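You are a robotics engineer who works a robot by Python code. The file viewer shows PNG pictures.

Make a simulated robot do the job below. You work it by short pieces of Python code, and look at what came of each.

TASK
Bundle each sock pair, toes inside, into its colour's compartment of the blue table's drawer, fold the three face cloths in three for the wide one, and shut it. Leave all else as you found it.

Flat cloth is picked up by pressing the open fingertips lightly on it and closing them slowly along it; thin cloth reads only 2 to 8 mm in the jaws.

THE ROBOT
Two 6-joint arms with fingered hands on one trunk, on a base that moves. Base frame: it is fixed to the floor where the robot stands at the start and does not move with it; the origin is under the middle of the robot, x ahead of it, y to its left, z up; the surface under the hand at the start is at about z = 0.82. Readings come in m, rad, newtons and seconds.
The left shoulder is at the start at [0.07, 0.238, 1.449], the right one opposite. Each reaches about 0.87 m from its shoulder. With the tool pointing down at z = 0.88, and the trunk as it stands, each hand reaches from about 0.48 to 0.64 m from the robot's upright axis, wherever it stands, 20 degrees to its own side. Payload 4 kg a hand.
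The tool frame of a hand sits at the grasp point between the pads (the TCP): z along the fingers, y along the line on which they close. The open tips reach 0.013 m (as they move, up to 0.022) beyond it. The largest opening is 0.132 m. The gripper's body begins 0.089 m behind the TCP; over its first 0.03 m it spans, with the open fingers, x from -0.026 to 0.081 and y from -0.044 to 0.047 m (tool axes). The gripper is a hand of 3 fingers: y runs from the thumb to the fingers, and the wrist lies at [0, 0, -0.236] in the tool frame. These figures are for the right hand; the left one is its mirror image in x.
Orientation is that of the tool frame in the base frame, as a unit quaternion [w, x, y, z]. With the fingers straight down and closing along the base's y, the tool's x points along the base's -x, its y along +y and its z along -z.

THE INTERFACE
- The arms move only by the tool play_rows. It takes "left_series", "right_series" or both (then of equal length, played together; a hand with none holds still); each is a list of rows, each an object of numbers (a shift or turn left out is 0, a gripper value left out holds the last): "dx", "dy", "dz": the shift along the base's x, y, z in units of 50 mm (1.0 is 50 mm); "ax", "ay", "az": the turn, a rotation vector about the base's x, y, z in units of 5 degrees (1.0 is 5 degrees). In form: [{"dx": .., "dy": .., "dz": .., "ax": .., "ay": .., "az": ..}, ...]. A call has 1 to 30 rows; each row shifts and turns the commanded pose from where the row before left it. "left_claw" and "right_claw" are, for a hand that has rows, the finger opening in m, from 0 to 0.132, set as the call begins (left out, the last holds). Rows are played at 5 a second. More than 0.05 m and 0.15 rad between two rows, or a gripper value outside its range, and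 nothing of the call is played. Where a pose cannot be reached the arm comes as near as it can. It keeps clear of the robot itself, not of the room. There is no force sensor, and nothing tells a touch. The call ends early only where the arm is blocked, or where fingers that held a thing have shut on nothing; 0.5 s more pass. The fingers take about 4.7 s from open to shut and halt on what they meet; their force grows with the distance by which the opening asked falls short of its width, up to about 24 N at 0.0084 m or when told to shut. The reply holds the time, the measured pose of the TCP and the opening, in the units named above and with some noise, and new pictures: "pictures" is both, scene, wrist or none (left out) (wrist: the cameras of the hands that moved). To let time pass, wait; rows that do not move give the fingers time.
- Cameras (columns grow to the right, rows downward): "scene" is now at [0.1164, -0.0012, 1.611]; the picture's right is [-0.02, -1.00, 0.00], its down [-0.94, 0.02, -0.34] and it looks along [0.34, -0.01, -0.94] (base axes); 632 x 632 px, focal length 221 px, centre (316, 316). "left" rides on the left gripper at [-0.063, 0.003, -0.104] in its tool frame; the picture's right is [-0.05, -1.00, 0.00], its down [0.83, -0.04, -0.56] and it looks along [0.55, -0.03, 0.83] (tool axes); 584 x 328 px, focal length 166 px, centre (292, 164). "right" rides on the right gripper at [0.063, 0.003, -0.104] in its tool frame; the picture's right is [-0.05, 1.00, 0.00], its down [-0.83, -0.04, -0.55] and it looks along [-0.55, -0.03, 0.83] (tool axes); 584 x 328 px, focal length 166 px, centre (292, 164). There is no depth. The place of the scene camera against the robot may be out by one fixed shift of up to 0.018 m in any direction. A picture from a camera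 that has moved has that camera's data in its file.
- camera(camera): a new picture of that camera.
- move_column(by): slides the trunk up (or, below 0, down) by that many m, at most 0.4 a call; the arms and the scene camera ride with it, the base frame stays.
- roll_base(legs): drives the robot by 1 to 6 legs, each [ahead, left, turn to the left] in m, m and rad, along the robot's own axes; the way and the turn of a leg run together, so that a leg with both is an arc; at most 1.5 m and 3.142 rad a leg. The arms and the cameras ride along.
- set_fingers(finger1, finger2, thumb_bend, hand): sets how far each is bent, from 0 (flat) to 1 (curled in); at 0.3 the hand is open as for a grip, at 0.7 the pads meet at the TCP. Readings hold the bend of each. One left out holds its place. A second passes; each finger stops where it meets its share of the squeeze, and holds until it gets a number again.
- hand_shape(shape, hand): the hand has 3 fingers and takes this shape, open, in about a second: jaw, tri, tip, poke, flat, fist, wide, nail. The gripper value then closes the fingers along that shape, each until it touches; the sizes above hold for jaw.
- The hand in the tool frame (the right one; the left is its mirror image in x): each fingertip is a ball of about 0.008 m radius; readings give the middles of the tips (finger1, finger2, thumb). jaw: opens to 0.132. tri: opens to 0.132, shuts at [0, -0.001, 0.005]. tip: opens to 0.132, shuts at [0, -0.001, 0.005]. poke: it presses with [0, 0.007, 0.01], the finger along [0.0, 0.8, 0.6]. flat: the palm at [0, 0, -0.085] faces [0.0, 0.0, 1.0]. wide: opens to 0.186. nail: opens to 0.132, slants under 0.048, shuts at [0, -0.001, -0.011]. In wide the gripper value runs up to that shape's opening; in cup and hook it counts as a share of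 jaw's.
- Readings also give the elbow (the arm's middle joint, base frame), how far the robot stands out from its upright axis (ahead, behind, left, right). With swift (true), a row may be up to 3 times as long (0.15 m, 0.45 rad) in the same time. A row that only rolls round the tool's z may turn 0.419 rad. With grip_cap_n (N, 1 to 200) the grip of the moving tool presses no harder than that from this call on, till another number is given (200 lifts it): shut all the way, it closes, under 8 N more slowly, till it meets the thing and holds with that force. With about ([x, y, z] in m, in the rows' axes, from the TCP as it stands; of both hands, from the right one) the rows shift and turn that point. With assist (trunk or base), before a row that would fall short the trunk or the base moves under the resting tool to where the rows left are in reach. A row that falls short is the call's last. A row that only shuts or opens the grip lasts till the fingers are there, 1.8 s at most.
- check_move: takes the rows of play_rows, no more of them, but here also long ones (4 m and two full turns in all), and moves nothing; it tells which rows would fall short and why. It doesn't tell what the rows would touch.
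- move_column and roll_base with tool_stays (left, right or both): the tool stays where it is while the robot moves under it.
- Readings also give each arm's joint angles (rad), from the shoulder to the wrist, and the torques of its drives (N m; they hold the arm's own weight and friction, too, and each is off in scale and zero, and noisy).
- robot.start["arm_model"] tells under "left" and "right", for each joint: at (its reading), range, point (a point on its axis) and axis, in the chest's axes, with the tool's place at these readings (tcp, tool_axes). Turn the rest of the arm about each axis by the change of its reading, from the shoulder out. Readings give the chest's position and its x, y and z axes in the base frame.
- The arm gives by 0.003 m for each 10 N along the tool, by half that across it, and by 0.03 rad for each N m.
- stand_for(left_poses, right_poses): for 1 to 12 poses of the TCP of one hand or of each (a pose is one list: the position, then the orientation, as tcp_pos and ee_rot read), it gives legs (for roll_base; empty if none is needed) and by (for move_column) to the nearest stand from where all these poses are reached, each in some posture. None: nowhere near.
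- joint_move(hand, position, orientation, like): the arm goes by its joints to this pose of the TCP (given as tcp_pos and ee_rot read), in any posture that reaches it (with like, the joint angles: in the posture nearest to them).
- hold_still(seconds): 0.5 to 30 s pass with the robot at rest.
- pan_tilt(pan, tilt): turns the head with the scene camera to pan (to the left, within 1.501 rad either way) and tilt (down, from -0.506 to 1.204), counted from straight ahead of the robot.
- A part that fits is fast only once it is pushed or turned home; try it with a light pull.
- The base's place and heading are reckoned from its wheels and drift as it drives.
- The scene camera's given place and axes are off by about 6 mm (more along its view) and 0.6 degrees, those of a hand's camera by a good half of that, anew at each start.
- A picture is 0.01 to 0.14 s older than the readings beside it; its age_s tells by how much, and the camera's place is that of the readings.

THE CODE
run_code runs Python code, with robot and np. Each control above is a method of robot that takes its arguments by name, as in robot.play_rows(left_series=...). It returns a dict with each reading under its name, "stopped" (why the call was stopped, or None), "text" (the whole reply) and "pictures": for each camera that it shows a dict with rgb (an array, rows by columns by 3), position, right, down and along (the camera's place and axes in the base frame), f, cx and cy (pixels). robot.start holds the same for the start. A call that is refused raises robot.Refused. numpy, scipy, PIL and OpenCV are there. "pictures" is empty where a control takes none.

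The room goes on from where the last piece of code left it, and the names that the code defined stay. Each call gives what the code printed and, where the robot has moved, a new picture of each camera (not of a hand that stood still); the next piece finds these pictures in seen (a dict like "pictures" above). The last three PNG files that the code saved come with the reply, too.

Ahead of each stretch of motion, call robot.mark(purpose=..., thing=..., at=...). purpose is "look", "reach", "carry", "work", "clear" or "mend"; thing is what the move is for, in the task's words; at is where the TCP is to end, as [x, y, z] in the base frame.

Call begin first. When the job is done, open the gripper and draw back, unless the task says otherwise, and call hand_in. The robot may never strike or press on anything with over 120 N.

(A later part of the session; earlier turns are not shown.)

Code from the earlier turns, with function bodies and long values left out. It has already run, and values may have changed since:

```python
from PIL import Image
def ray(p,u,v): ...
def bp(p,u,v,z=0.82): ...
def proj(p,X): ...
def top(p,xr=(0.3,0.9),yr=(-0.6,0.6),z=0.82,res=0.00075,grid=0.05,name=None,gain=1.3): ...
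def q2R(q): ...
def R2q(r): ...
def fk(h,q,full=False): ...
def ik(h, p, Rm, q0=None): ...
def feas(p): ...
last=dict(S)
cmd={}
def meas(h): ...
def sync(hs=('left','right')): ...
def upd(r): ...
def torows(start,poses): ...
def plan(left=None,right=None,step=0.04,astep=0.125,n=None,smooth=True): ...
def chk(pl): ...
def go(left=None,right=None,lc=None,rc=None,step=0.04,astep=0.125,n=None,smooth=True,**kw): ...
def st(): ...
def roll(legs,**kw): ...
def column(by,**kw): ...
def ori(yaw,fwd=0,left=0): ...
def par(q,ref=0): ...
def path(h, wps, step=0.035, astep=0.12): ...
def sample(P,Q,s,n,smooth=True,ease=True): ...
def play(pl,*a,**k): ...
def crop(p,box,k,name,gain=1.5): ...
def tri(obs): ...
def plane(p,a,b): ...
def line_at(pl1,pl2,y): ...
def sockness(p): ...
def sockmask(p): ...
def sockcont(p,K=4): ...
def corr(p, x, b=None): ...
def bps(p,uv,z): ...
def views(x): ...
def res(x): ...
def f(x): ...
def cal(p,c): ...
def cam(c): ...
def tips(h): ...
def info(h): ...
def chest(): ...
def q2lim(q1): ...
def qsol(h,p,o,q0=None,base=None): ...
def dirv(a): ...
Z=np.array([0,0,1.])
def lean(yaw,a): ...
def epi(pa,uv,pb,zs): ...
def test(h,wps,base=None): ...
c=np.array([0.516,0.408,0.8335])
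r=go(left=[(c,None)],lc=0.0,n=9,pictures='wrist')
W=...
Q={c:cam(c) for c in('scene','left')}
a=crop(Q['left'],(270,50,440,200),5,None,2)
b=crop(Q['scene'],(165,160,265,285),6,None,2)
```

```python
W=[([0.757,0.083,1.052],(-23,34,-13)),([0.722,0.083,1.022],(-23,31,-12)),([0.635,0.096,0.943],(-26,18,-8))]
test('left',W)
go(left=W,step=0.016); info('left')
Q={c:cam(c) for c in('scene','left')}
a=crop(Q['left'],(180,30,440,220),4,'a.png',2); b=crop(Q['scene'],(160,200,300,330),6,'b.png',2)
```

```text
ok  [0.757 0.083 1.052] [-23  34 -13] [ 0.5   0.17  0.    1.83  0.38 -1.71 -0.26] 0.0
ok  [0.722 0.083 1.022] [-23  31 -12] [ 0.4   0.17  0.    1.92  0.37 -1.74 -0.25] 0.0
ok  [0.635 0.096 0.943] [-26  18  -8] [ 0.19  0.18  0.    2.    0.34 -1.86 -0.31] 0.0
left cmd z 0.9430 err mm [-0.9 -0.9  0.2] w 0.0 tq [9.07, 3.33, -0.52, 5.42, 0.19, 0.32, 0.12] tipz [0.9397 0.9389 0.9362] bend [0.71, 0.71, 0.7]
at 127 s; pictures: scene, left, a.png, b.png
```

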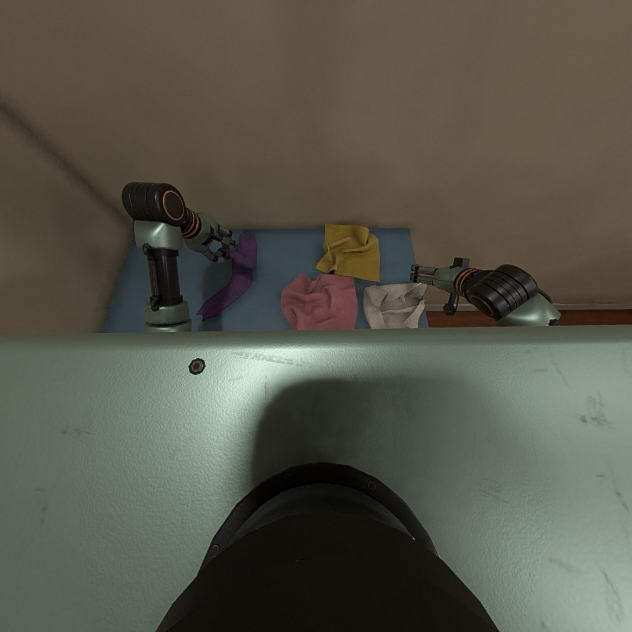

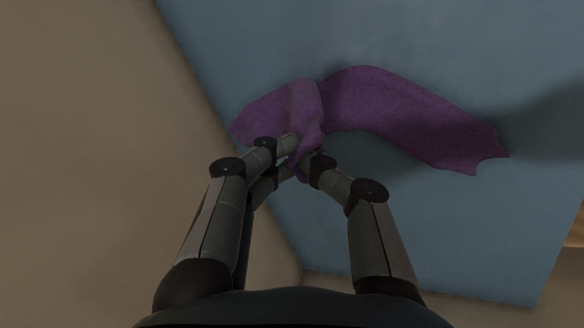

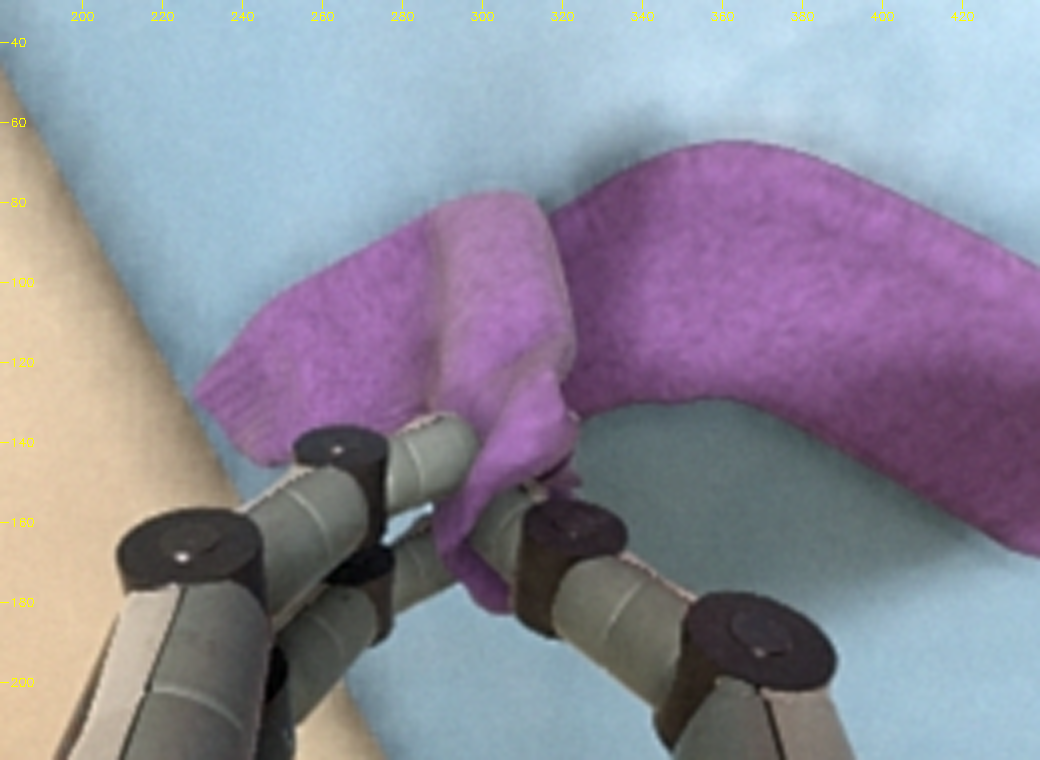

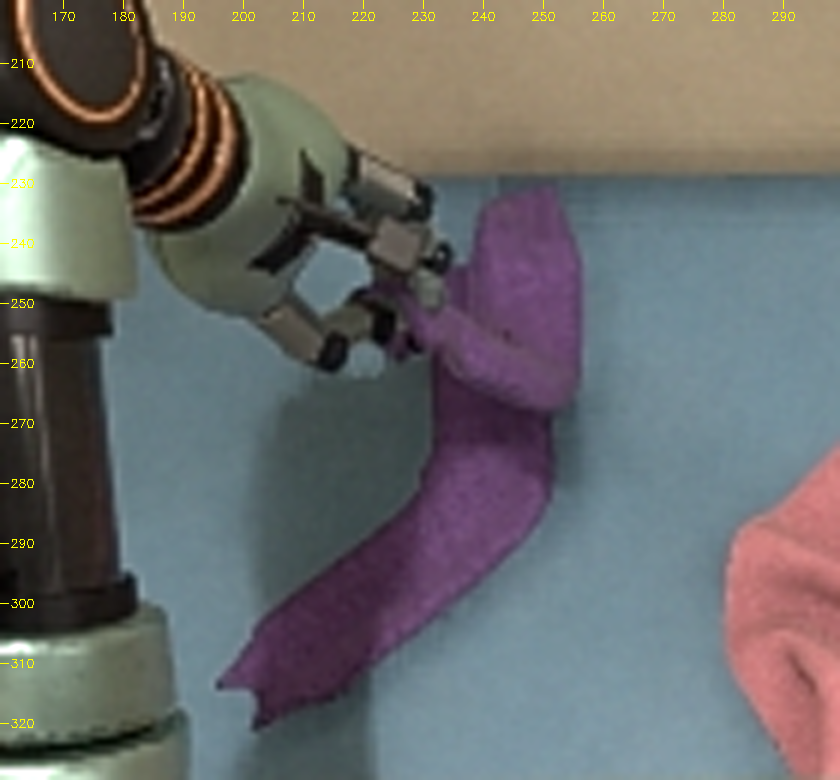

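```python
W=[([0.60,0.145,0.905],(-30,10,-4)),([0.56,0.165,0.875],(-33,3,-1)),([0.538,0.153,0.856],(-35,0,0))]
go(left=W,step=0.015); info('left')
Q={c:cam(c) for c in('scene','left')}
top(Q['left'],xr=(0.42,0.82),yr=(-0.03,0.32),z=0.826,res=0.0005,name='a.png',gain=1.8); b=crop(Q['scene'],(160,200,300,330),6,'b.png',2)
```

```text
left cmd z 0.8560 err mm [-0.9  0.3  0.9] w 0.0 tq [6.54, 3.4, -0.34, 6.05, -0.05, -0.08, 0.07] tipz [0.8515 0.8506 0.8522] bend [0.71, 0.71, 0.7]
at 130 s; pictures: scene, left, a.png, b.png
```

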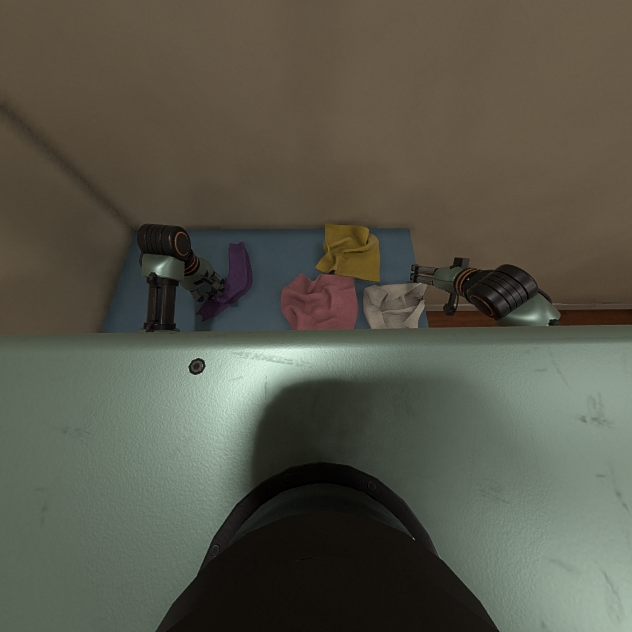

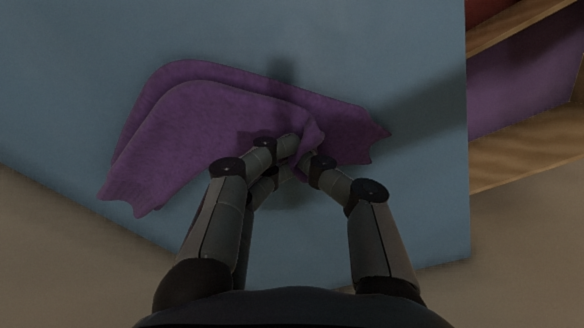

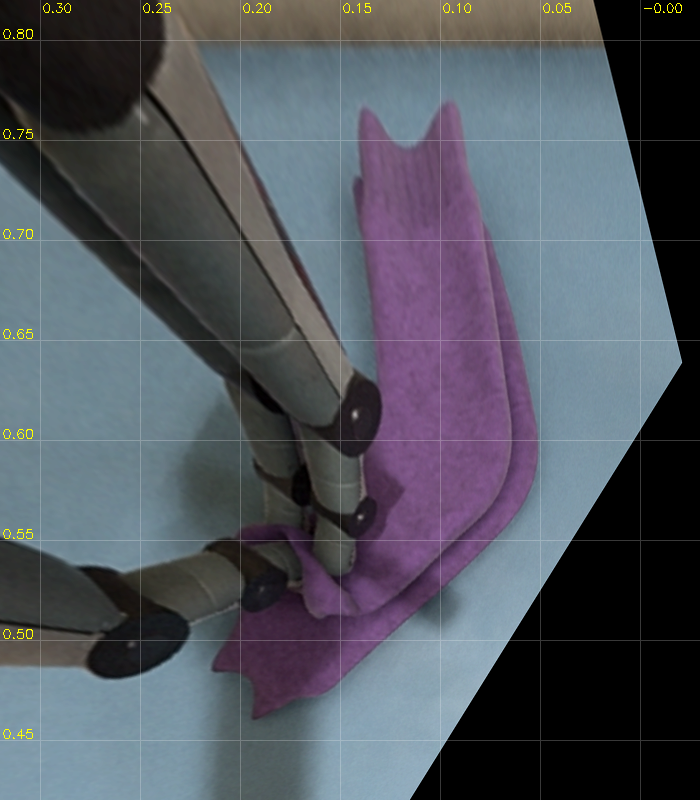

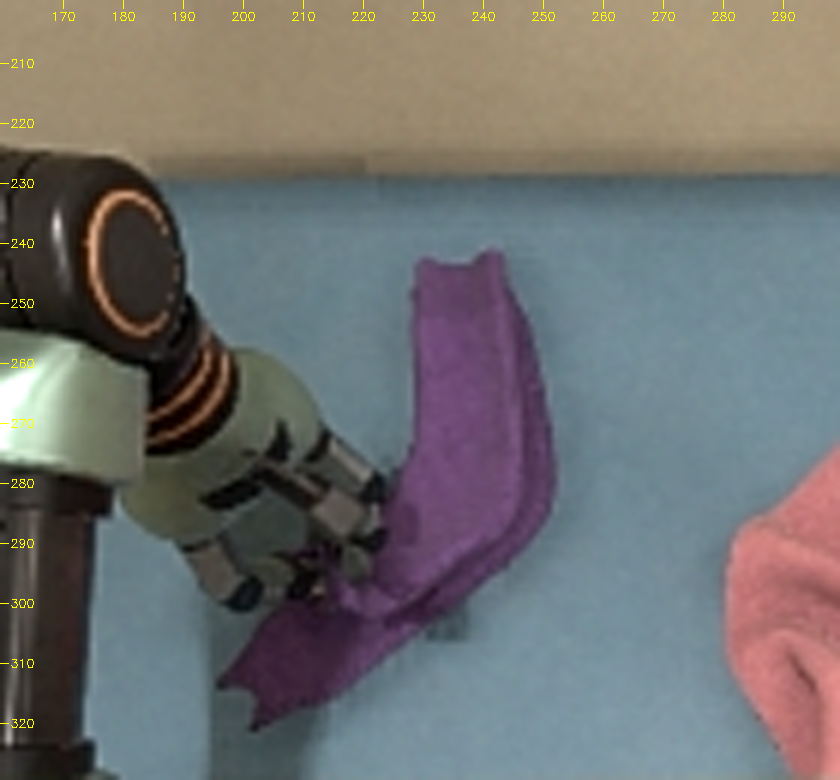

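```python
d=dirv(-38)
go(left=[([0.533,0.143,0.843],(-38,0,0))],n=3)
robot.mark(purpose='reach',thing='purple sock pair toes',at=[0.513,0.159,0.836])
c=np.array([0.533,0.143,0.843])-d*0.025+np.array([0,0.001,0])
go(left=[(c,None)],lc=0.05,n=9); info('left')
Q={c:cam(c) for c in('scene','left')}
crop(Q['left'],(150,60,450,240),4,'a.png',2); b=crop(Q['scene'],(160,200,300,330),6,'b.png',2); print(tips('left').round(3))
```

```text
left cmd z 0.8430 err mm [-0.5 -0.5  0.5] w 0.0502 tq [4.76, 4.77, -0.66, 5.43, 0.13, 0.1, 0.07] tipz [0.8385 0.8389 0.8392] bend [0.55, 0.55, 0.55]
[[0.531 0.129 0.838]
 [0.546 0.148 0.839]
 [0.485 0.181 0.839]]
at 133 s; pictures: scene, left, a.png, b.png
```

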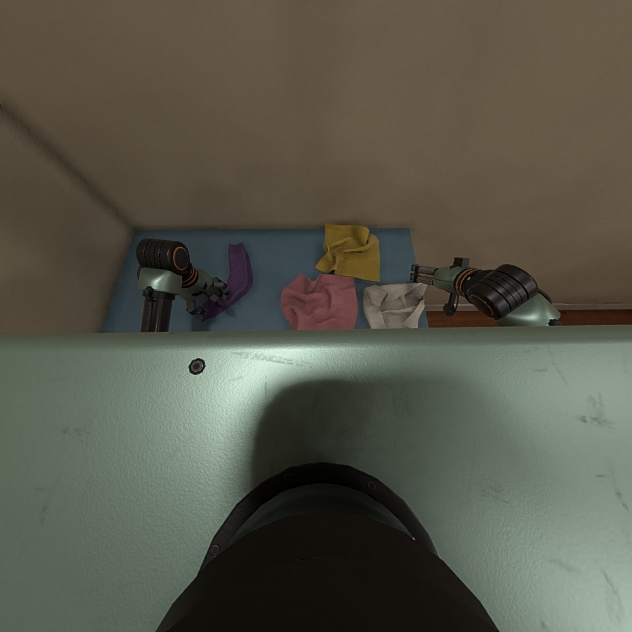

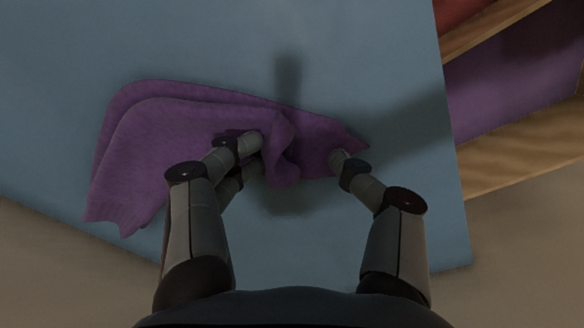

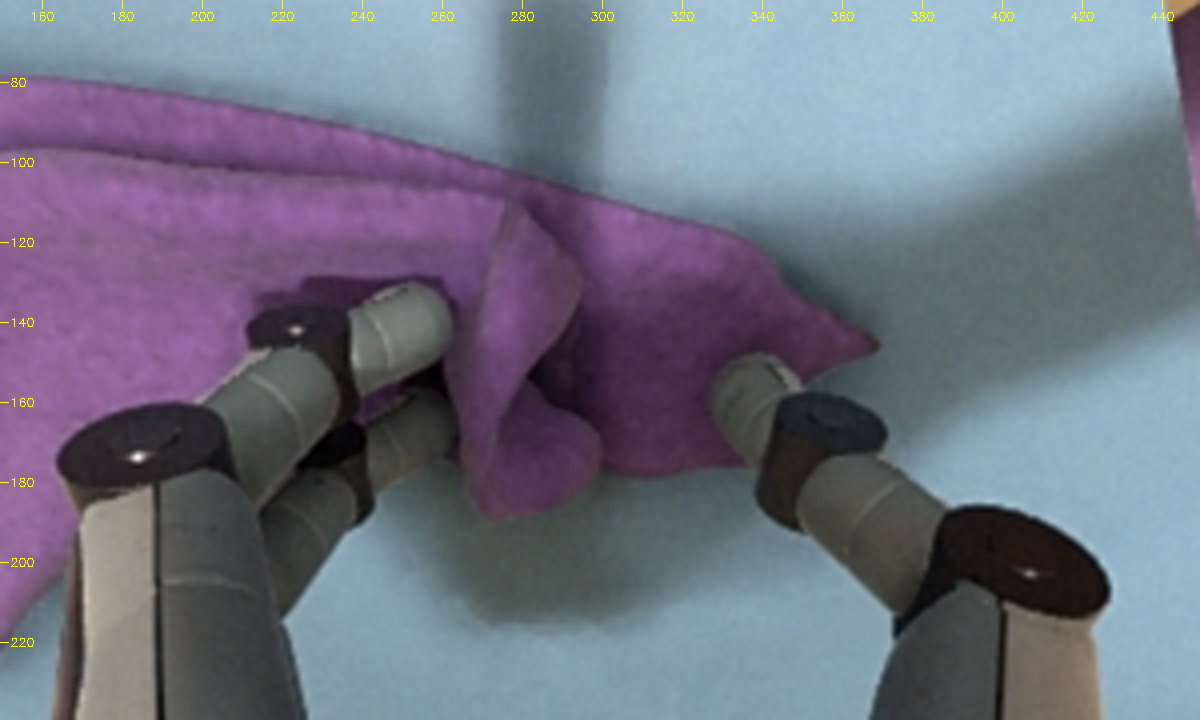

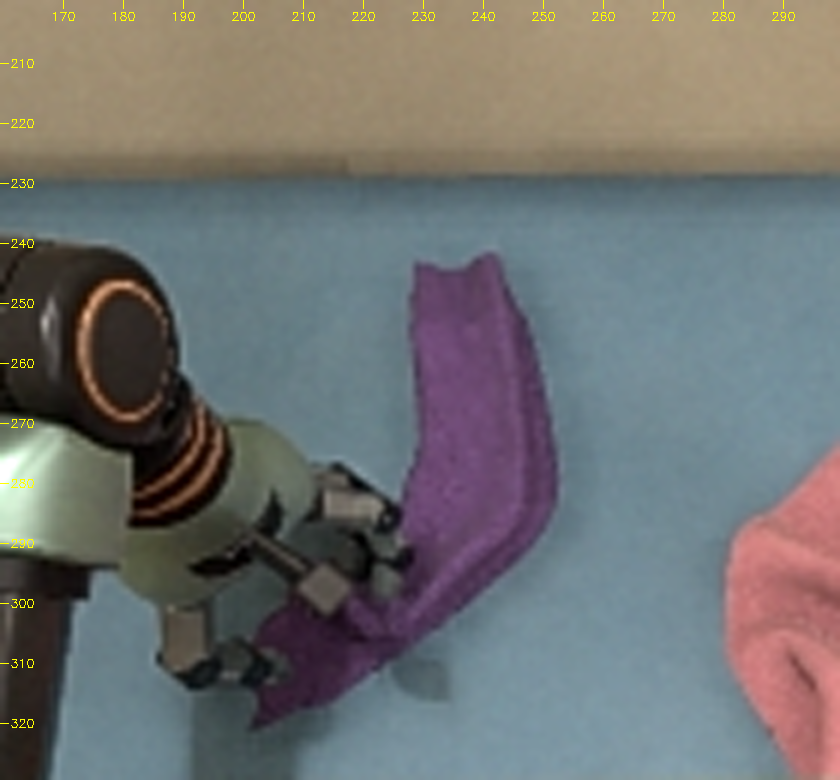

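```python
c=cmd['left'][0].copy(); c[2]=0.8355
go(left=[(c,lean(-38,2.8))],n=3); info('left')
go(left=[(c+d*0.024+Z*0.0015,None)],lc=0.0,n=9); info('left'); print(last['left_fingertips'])
Q={c:cam(c) for c in('left',)}
crop(Q['left'],(150,60,450,240),4,'a.png',2)
p=cmd['left'][0].copy(); d=dirv(-36)
W=[(p+d*0.012+Z*0.028,lean(-37,0)),(p+d*0.052+Z*0.05,lean(-37,-5)),(p+d*0.084+Z*0.034,lean(-37,-19)),(p+d*0.079+Z*0.016,lean(-37,-30))]
test('left',W)
print(); test('left',W,base=(0.133,-0.15,0,1.3588))
print(); test('left',W,base=(0.133,-0.15,0,1.3888))
```

```text
left cmd z 0.8355 err mm [-1.3 -0.6  1.7] w 0.0502 tq [3.89, 4.94, -0.55, 5.63, 0.22, 0.11, 0.1] tipz [0.8337 0.834  0.8313] bend [0.55, 0.55, 0.55]
left cmd z 0.8370 err mm [-0.3 -0.4  2. ] w 0.0 tq [4.99, 3.31, -0.6, 4.77, -0.04, -0.07, 0.01] tipz [0.8319 0.8331 0.8334] bend [0.7, 0.7, 0.69]
[[-0.0123, 0.008, 0.0074], [0.0105, 0.0067, 0.0062], [-0.0001, -0.0137, 0.005]]
ok  [0.542 0.138 0.865] [-37.   0.  -0.] [ 0.05  0.21  0.    1.95  0.23 -1.99 -0.56] 0.0
NO  [0.574 0.114 0.887] [-37.  -4.   3.] [ 0.15  0.05  0.    1.87 -0.   -2.01 -0.66] 0.0224
NO  [0.6   0.095 0.871] [-37.  -15.2  11.4] [ 0.35 -0.15  0.    1.5  -0.42 -2.01 -0.75] 0.0284
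NO  [0.596 0.098 0.853] [-37. -24.  18.] [ 0.47 -0.16  0.    1.19 -0.52 -2.01 -0.71] 0.0296

ok  [0.542 0.138 0.865] [-37.   0.  -0.] [-0.01  0.19  0.    1.86  0.2  -1.84 -0.59] 0.0
ok  [0.574 0.114 0.887] [-37.  -4.   3.] [ 0.16  0.05  0.    1.74 -0.01 -1.97 -0.66] 0.0
ok  [0.6   0.095 0.871] [-37.  -15.2  11.4] [ 0.37 -0.09  0.    1.36 -0.3  -2.   -0.69] 0.0
ok  [0.596 0.098 0.853] [-37. -24.  18.] [ 0.48 -0.12  0.    1.08 -0.42 -1.99 -0.65] 0.0

ok  [0.542 0.138 0.865] [-37.   0.  -0.] [-0.02  0.18  0.    1.78  0.18 -1.75 -0.61] 0.0
ok  [0.574 0.114 0.887] [-37.  -4.   3.] [ 0.14  0.04  0.    1.67 -0.01 -1.88 -0.66] 0.0
ok  [0.6   0.095 0.871] [-37.  -15.2  11.4] [ 0.36 -0.09  0.    1.27 -0.28 -1.91 -0.66] 0.0
ok  [0.596 0.098 0.853] [-37. -24.  18.] [ 0.5  -0.11  0.    0.95 -0.39 -1.89 -0.61] 0.0
at 136 s; pictures: scene, left, a.png
```

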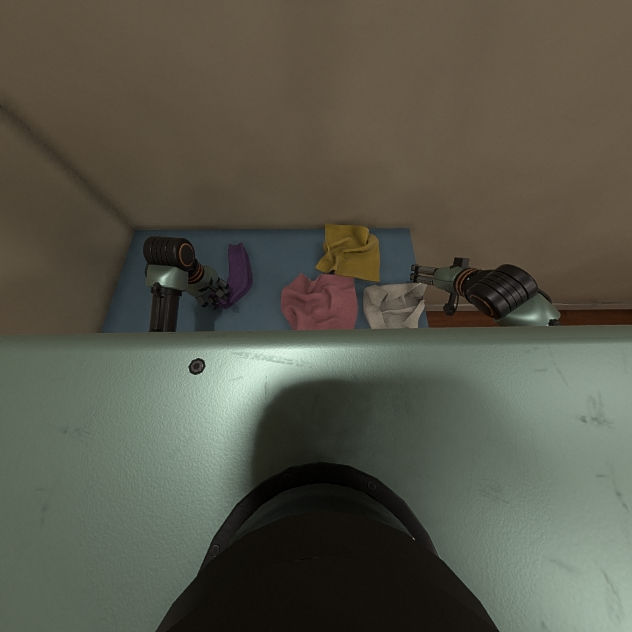

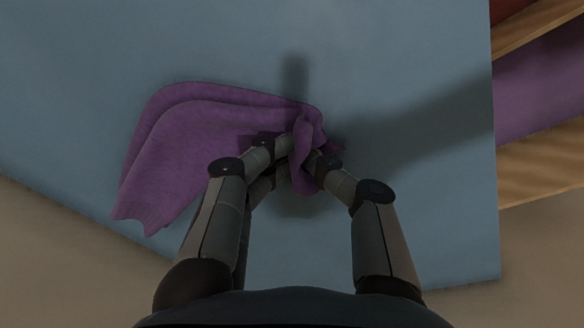

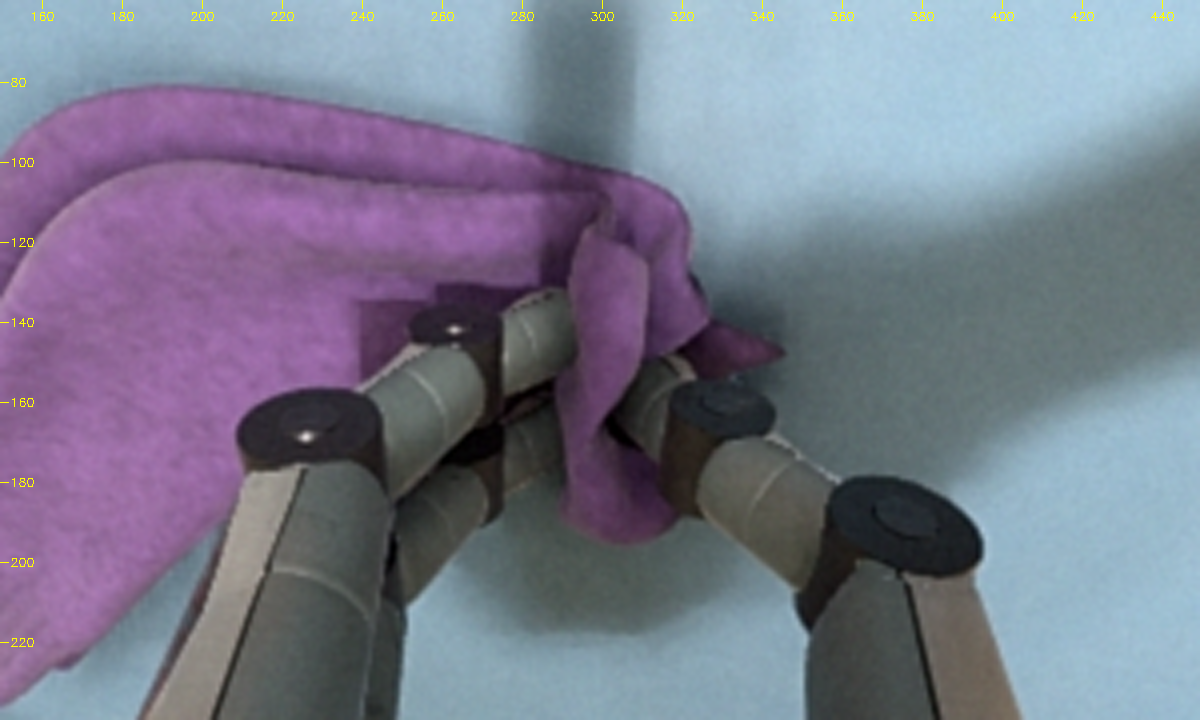

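```python
robot.mark(purpose='work',thing='purple sock pair',at=W[-1][0].tolist())
column(0.075,tool_stays='left'); st()
test('left',W)
go(left=W,step=0.013,astep=0.09); info('left')
Q={c:cam(c) for c in('scene','left')}
crop(Q['left'],(150,60,450,240),4,'a.png',2); b=crop(Q['scene'],(170,210,310,335),6,'b.png',2)
```

```text
left tcp [0.5317 0.1444 0.8381] err mm [0. 0. 0.] rot err 0.0 w 0.0 q [-0.077, 0.213, 0.0, 1.763, 0.237, -1.642, -0.625]
right tcp [ 0.5511 -0.4662  1.0243] err mm [0. 0. 0.] rot err 0.0 w 0.06 q [-0.497, 0.902, 0.0, 2.433, 0.321, -1.126, -0.846]
base [0.1329, -0.1499, -0.003] chest [0.1316, -0.1499, 1.3834] t 138.4
ok  [0.542 0.138 0.865] [-37.   0.  -0.] [-0.    0.17  0.    1.77  0.18 -1.77 -0.61] 0.0
ok  [0.574 0.114 0.887] [-37.  -4.   3.] [ 0.16  0.04  0.    1.66 -0.01 -1.89 -0.66] 0.0
ok  [0.6   0.095 0.871] [-37.  -15.2  11.4] [ 0.38 -0.09  0.    1.27 -0.29 -1.92 -0.66] 0.0
ok  [0.596 0.098 0.853] [-37. -24.  18.] [ 0.52 -0.12  0.    0.94 -0.39 -1.9  -0.61] 0.0
left cmd z 0.8530 err mm [ 0.5 -0.1 -0.4] w 0.0 tq [11.6, -1.7, -0.63, 5.58, -0.17, -0.44, 0.05] tipz [0.846  0.8445 0.8546] bend [0.71, 0.71, 0.69]
at 141 s; pictures: scene, right, left, a.png, b.png
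```

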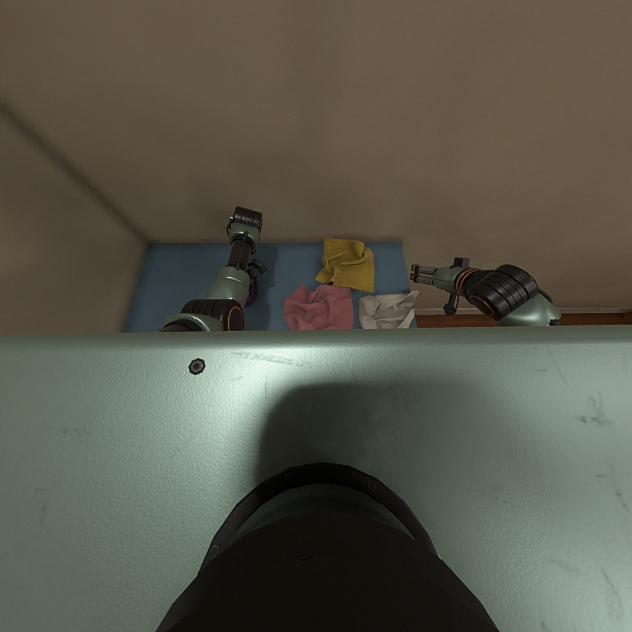

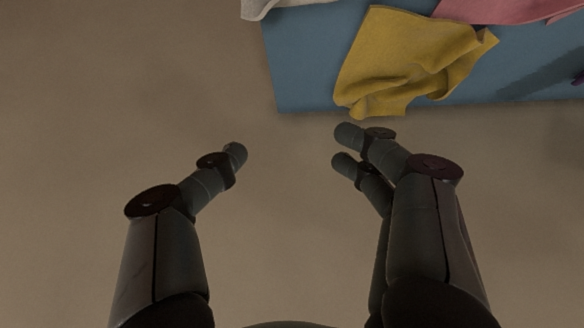

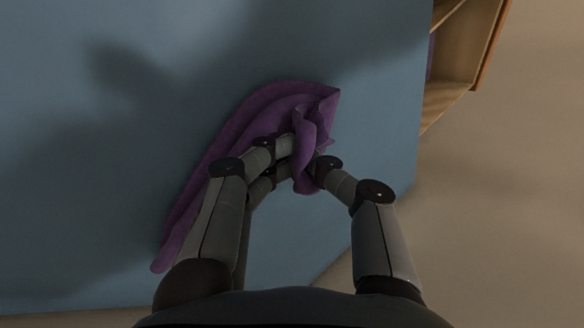

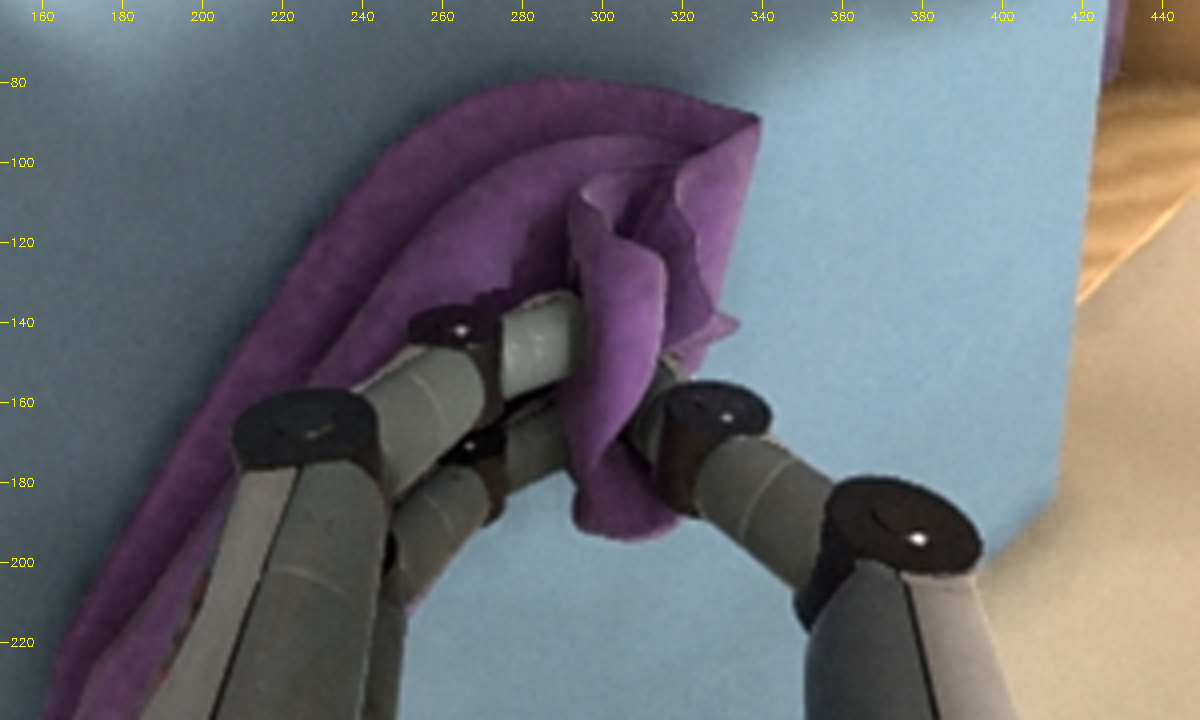

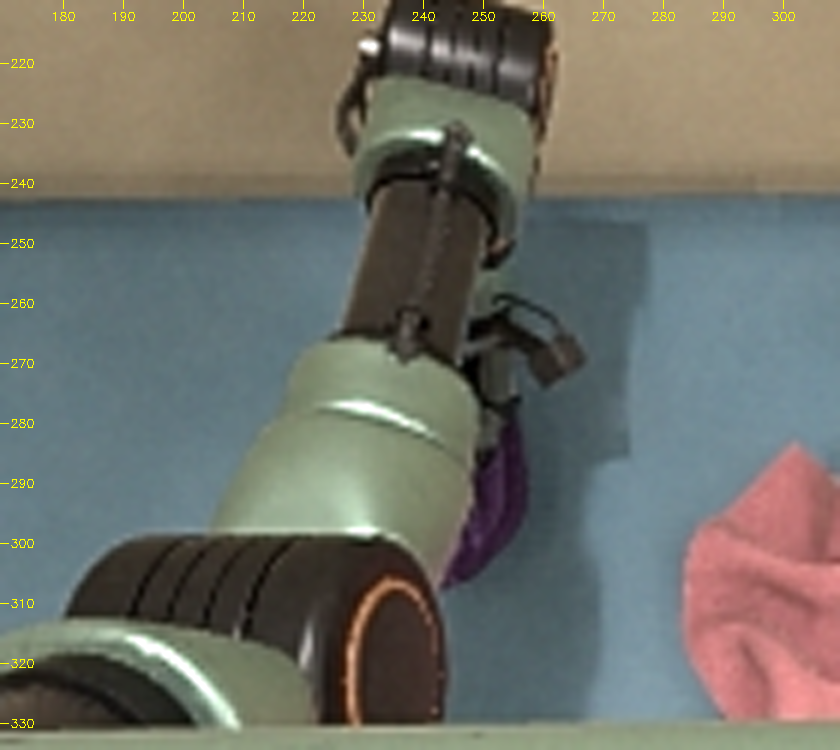

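```python
p=cmd['left'][0].copy(); d=dirv(-25)
W=[(p+d*0.012+Z*-0.002,lean(-33,-14)),(p+d*0.035+Z*-0.005,lean(-25,-8)),(p+d*0.035+dirv(0)*0.035+Z*-0.005,lean(-12,-3))]
go(left=W,lc=0.03,n=12)
robot.mark(purpose='reach',thing='purple sock pair cuffs',at=[0.712,0.108,0.835])
go(left=[([0.68,0.09,0.868],(-3,0,0)),([0.71,0.105,0.872],(8,0,0))],lc=0.042,n=6); info('left')
Q={c:cam(c) for c in('scene','left')}
top(Q['left'],xr=(0.48,0.83),yr=(-0.03,0.27),z=0.826,res=0.0004,name='a.png',gain=1.8); b=crop(Q['scene'],(190,230,300,335),8,'b.png',2)
```

```text
left cmd z 0.8720 err mm [0.5 0.6 0.4] w 0.0418 tq [12.96, 0.48, -0.62, 6.3, -0.04, -0.05, 0.09] tipz [0.8678 0.8672 0.8681] bend [0.58, 0.57, 0.57]
at 146 s; pictures: scene, left, a.png, b.png
```

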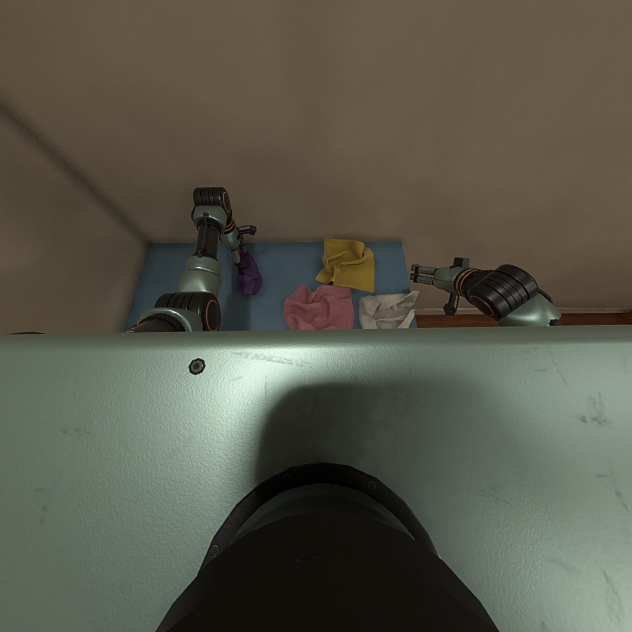

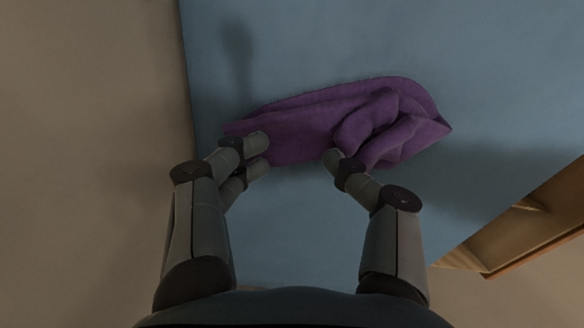

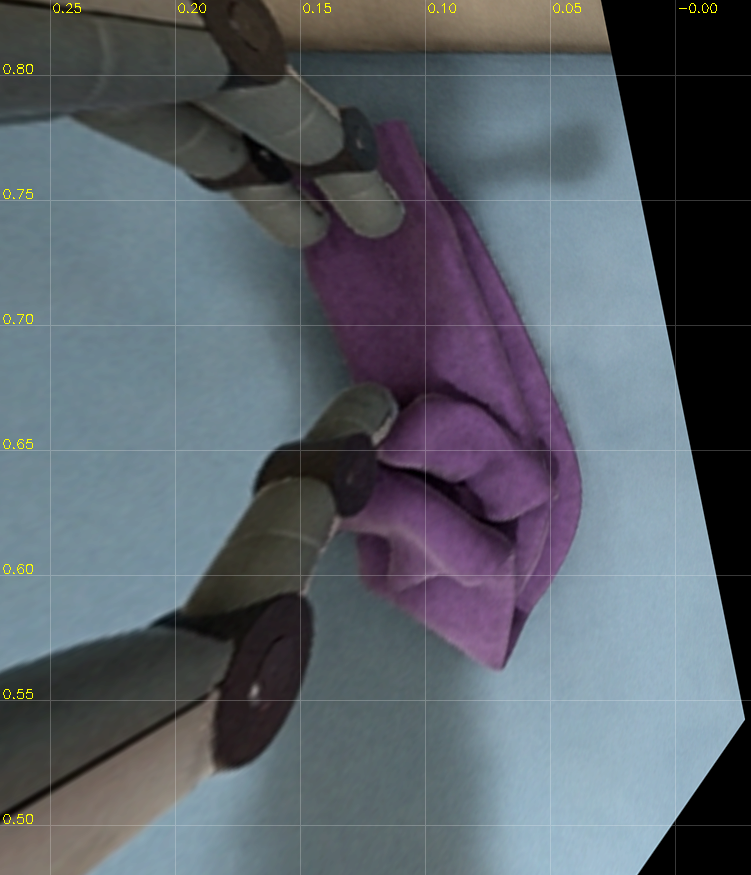

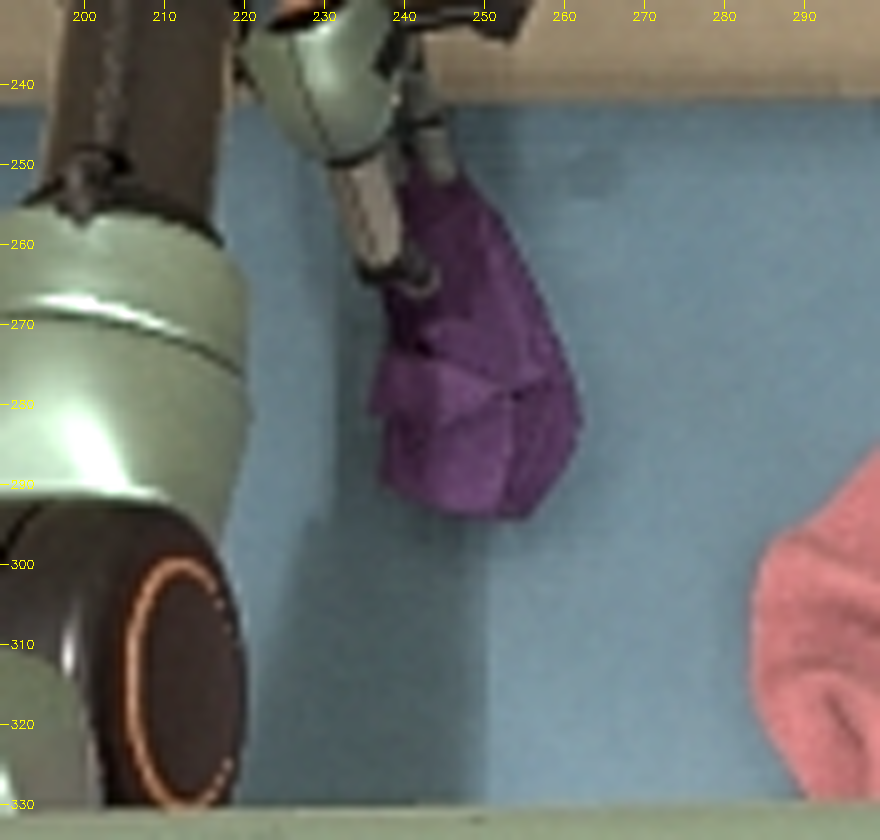

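```python
W=[([0.735,0.123,0.853],(20,0,0))]
test('left',W+[([0.737,0.124,0.8345],(20,0,0))])
go(left=W,n=4); info('left')
Q={c:cam(c) for c in('scene','left')}
top(Q['left'],xr=(0.62,0.83),yr=(0.02,0.24),z=0.826,res=0.0003,name='a.png',gain=2); crop(Q['left'],(190,70,400,210),6,'b.png',2.2); print(tips('left').round(3))
```

```text
ok  [0.735 0.123 0.853] [20  0  0] [ 0.69  0.06  0.    0.76  0.05 -1.45  0.3 ] 0.0
ok  [0.737 0.124 0.834] [20  0  0] [ 0.73  0.06  0.    0.63  0.05 -1.36  0.3 ] 0.0
left cmd z 0.8530 err mm [ 0.4  0.5 -0.5] w 0.0418 tq [14.13, 1.53, -0.56, 6.23, 0.15, 0.1, 0.01] tipz [0.8479 0.8473 0.8482] bend [0.58, 0.57, 0.57]
[[0.767 0.122 0.848]
 [0.759 0.144 0.847]
 [0.707 0.114 0.848]]
at 147 s; pictures: scene, left, a.png, b.png
```

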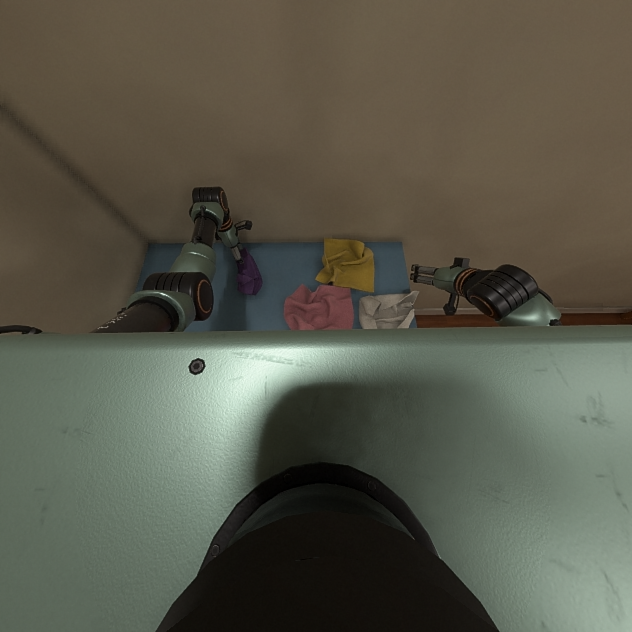

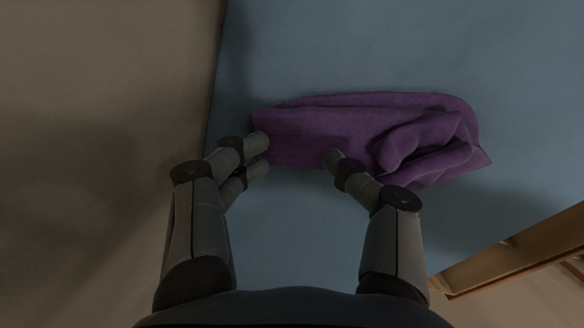

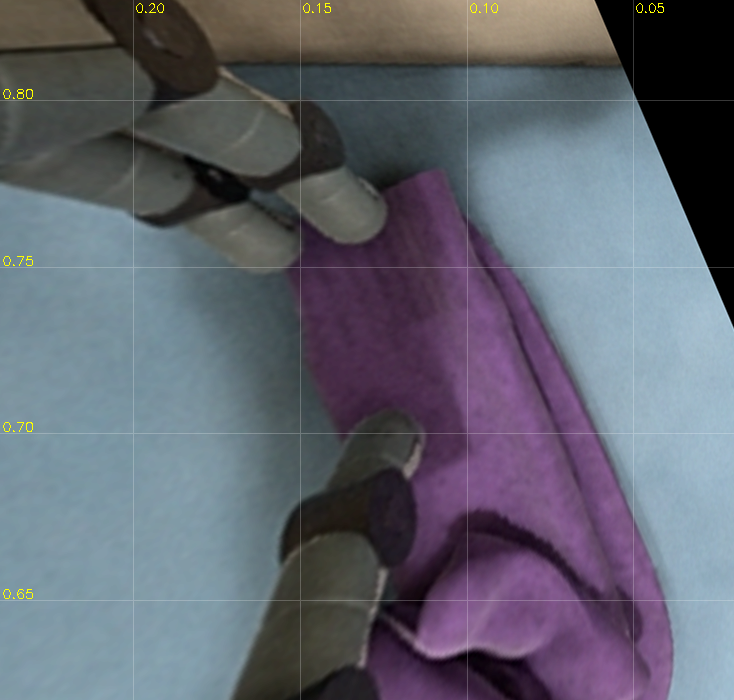

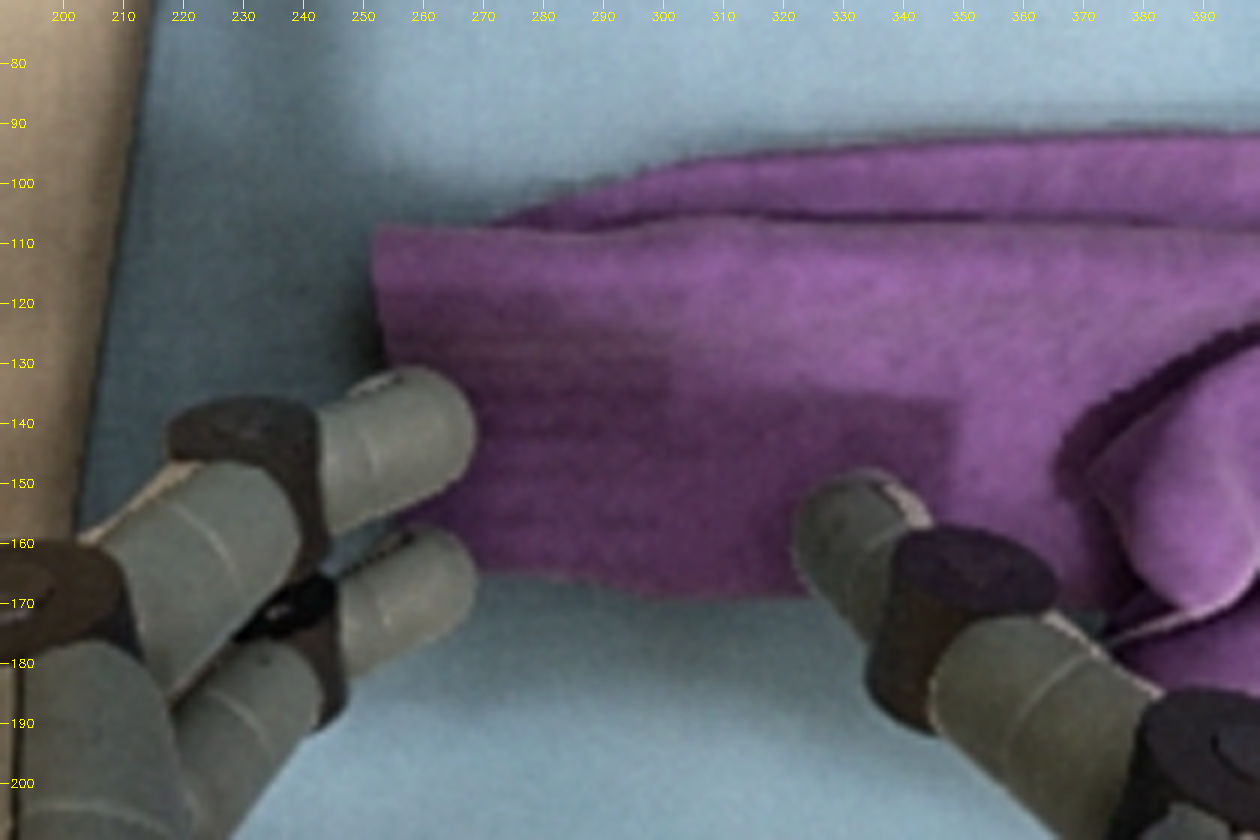

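```python
d=dirv(20); c=np.array([0.7415,0.1215,0.8345])
go(left=[(c,lean(20,-1))],n=3); info('left')
go(left=[(c-d*0.018+Z*0.0005,None)],lc=0.0,n=7); info('left'); print(last['left_fingertips'])
Q={c:cam(c) for c in('scene','left')}
crop(Q['left'],(200,60,520,240),4,'a.png',2); b=crop(Q['scene'],(190,230,300,335),8,'b.png',2)
```

```text
left cmd z 0.8345 err mm [0.1 0.3 1.8] w 0.0422 tq [13.99, 0.54, -0.43, 4.47, 0.22, 0.49, 0.04] tipz [0.8311 0.8307 0.8324] bend [0.58, 0.57, 0.57]
left cmd z 0.8350 err mm [ 1.6 -0.2  3. ] w 0.0 tq [11.83, 0.94, -0.53, 3.8, 0.13, 0.07, 0.01] tipz [0.8305 0.8301 0.8327] bend [0.69, 0.69, 0.7]
[[-0.0119, 0.0089, 0.0074], [0.0115, 0.0083, 0.0078], [0.0, -0.0103, 0.0054]]
at 150 s; pictures: scene, left, a.png, b.png
```

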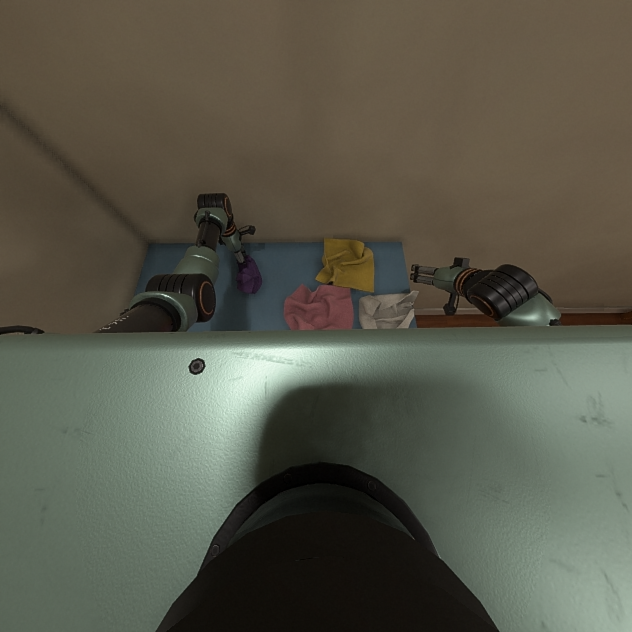

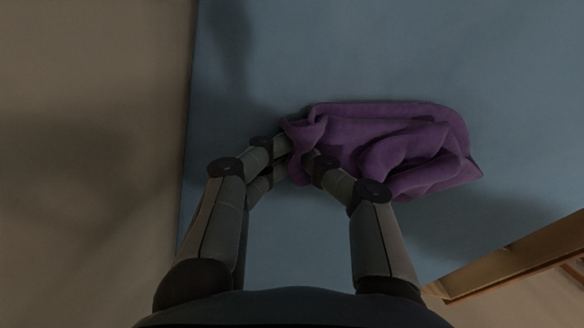

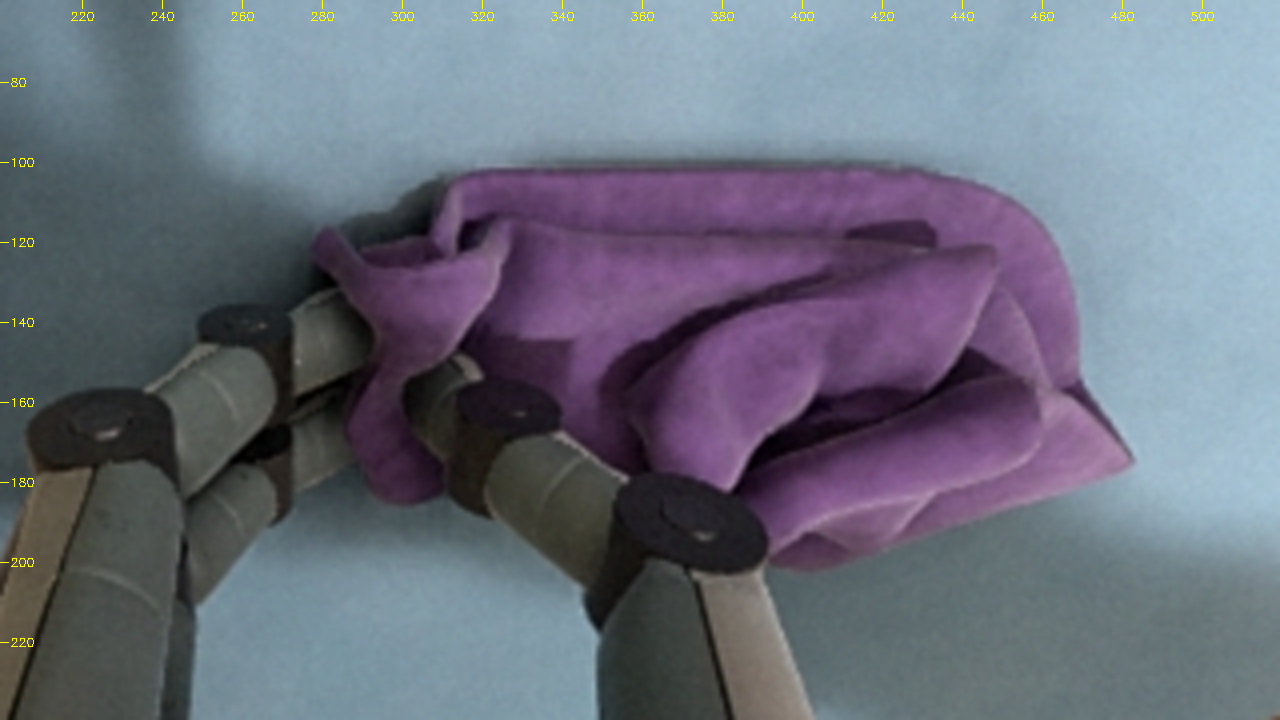

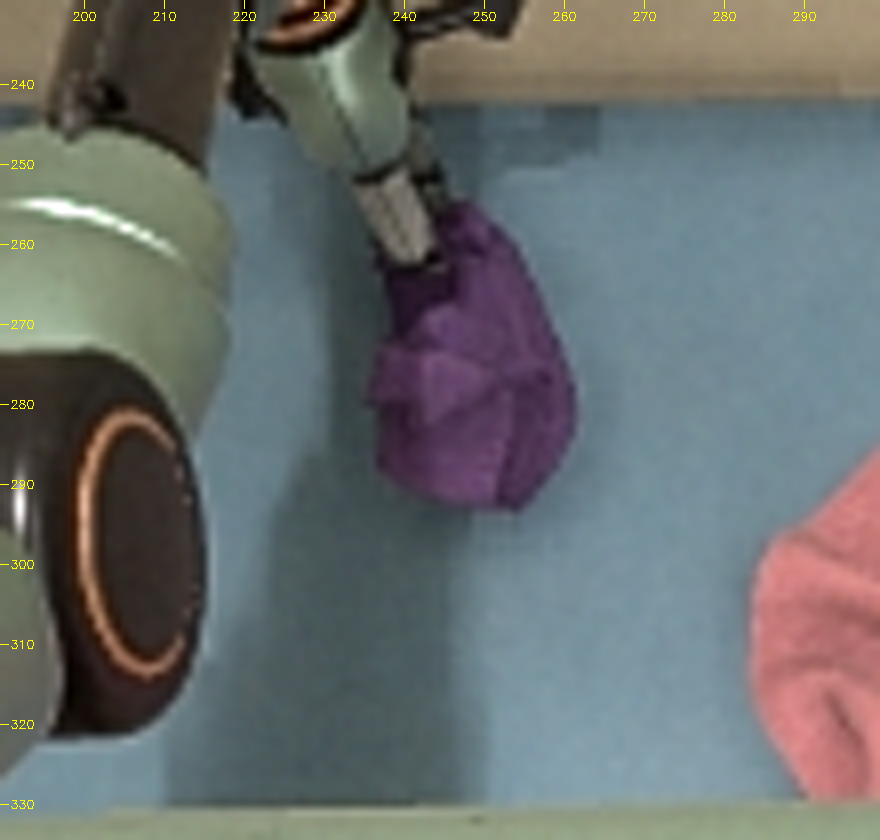

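```python
W=[([0.714,0.111,0.866],(19,10,3)),([0.674,0.098,0.897],(14,28,6)),([0.628,0.087,0.893],(8,42,5)),([0.607,0.084,0.868],(4,46,3))]
test('left',W)
robot.mark(purpose='work',thing='purple sock pair',at=W[-1][0])
go(left=W,step=0.014,astep=0.09); info('left')
Q={c:cam(c) for c in('scene','left')}
crop(Q['left'],(200,60,520,240),4,'a.png',2); b=crop(Q['scene'],(190,230,300,335),8,'b.png',2)
```

```text
ok  [0.714 0.111 0.866] [19 10  3] [ 0.42  0.02  0.    1.23 -0.03 -1.47  0.32] 0.0
ok  [0.674 0.098 0.897] [14 28  6] [ 0.06 -0.05  0.    1.72 -0.15 -1.3   0.24] 0.0
ok  [0.628 0.087 0.893] [ 8 42  5] [-0.24 -0.08  0.    1.9  -0.15 -0.93  0.13] 0.0
ok  [0.607 0.084 0.868] [ 4 46  3] [-0.33 -0.06  0.    1.87 -0.1  -0.74  0.07] 0.0
left cmd z 0.8680 err mm [-0.2  0.3  0.1] w 0.0 tq [2.25, 0.03, -0.69, 6.65, 0.11, 0.7, 0.04] tipz [0.8682 0.8692 0.8591] bend [0.7, 0.7, 0.7]
at 153 s; pictures: scene, left, a.png, b.png
```

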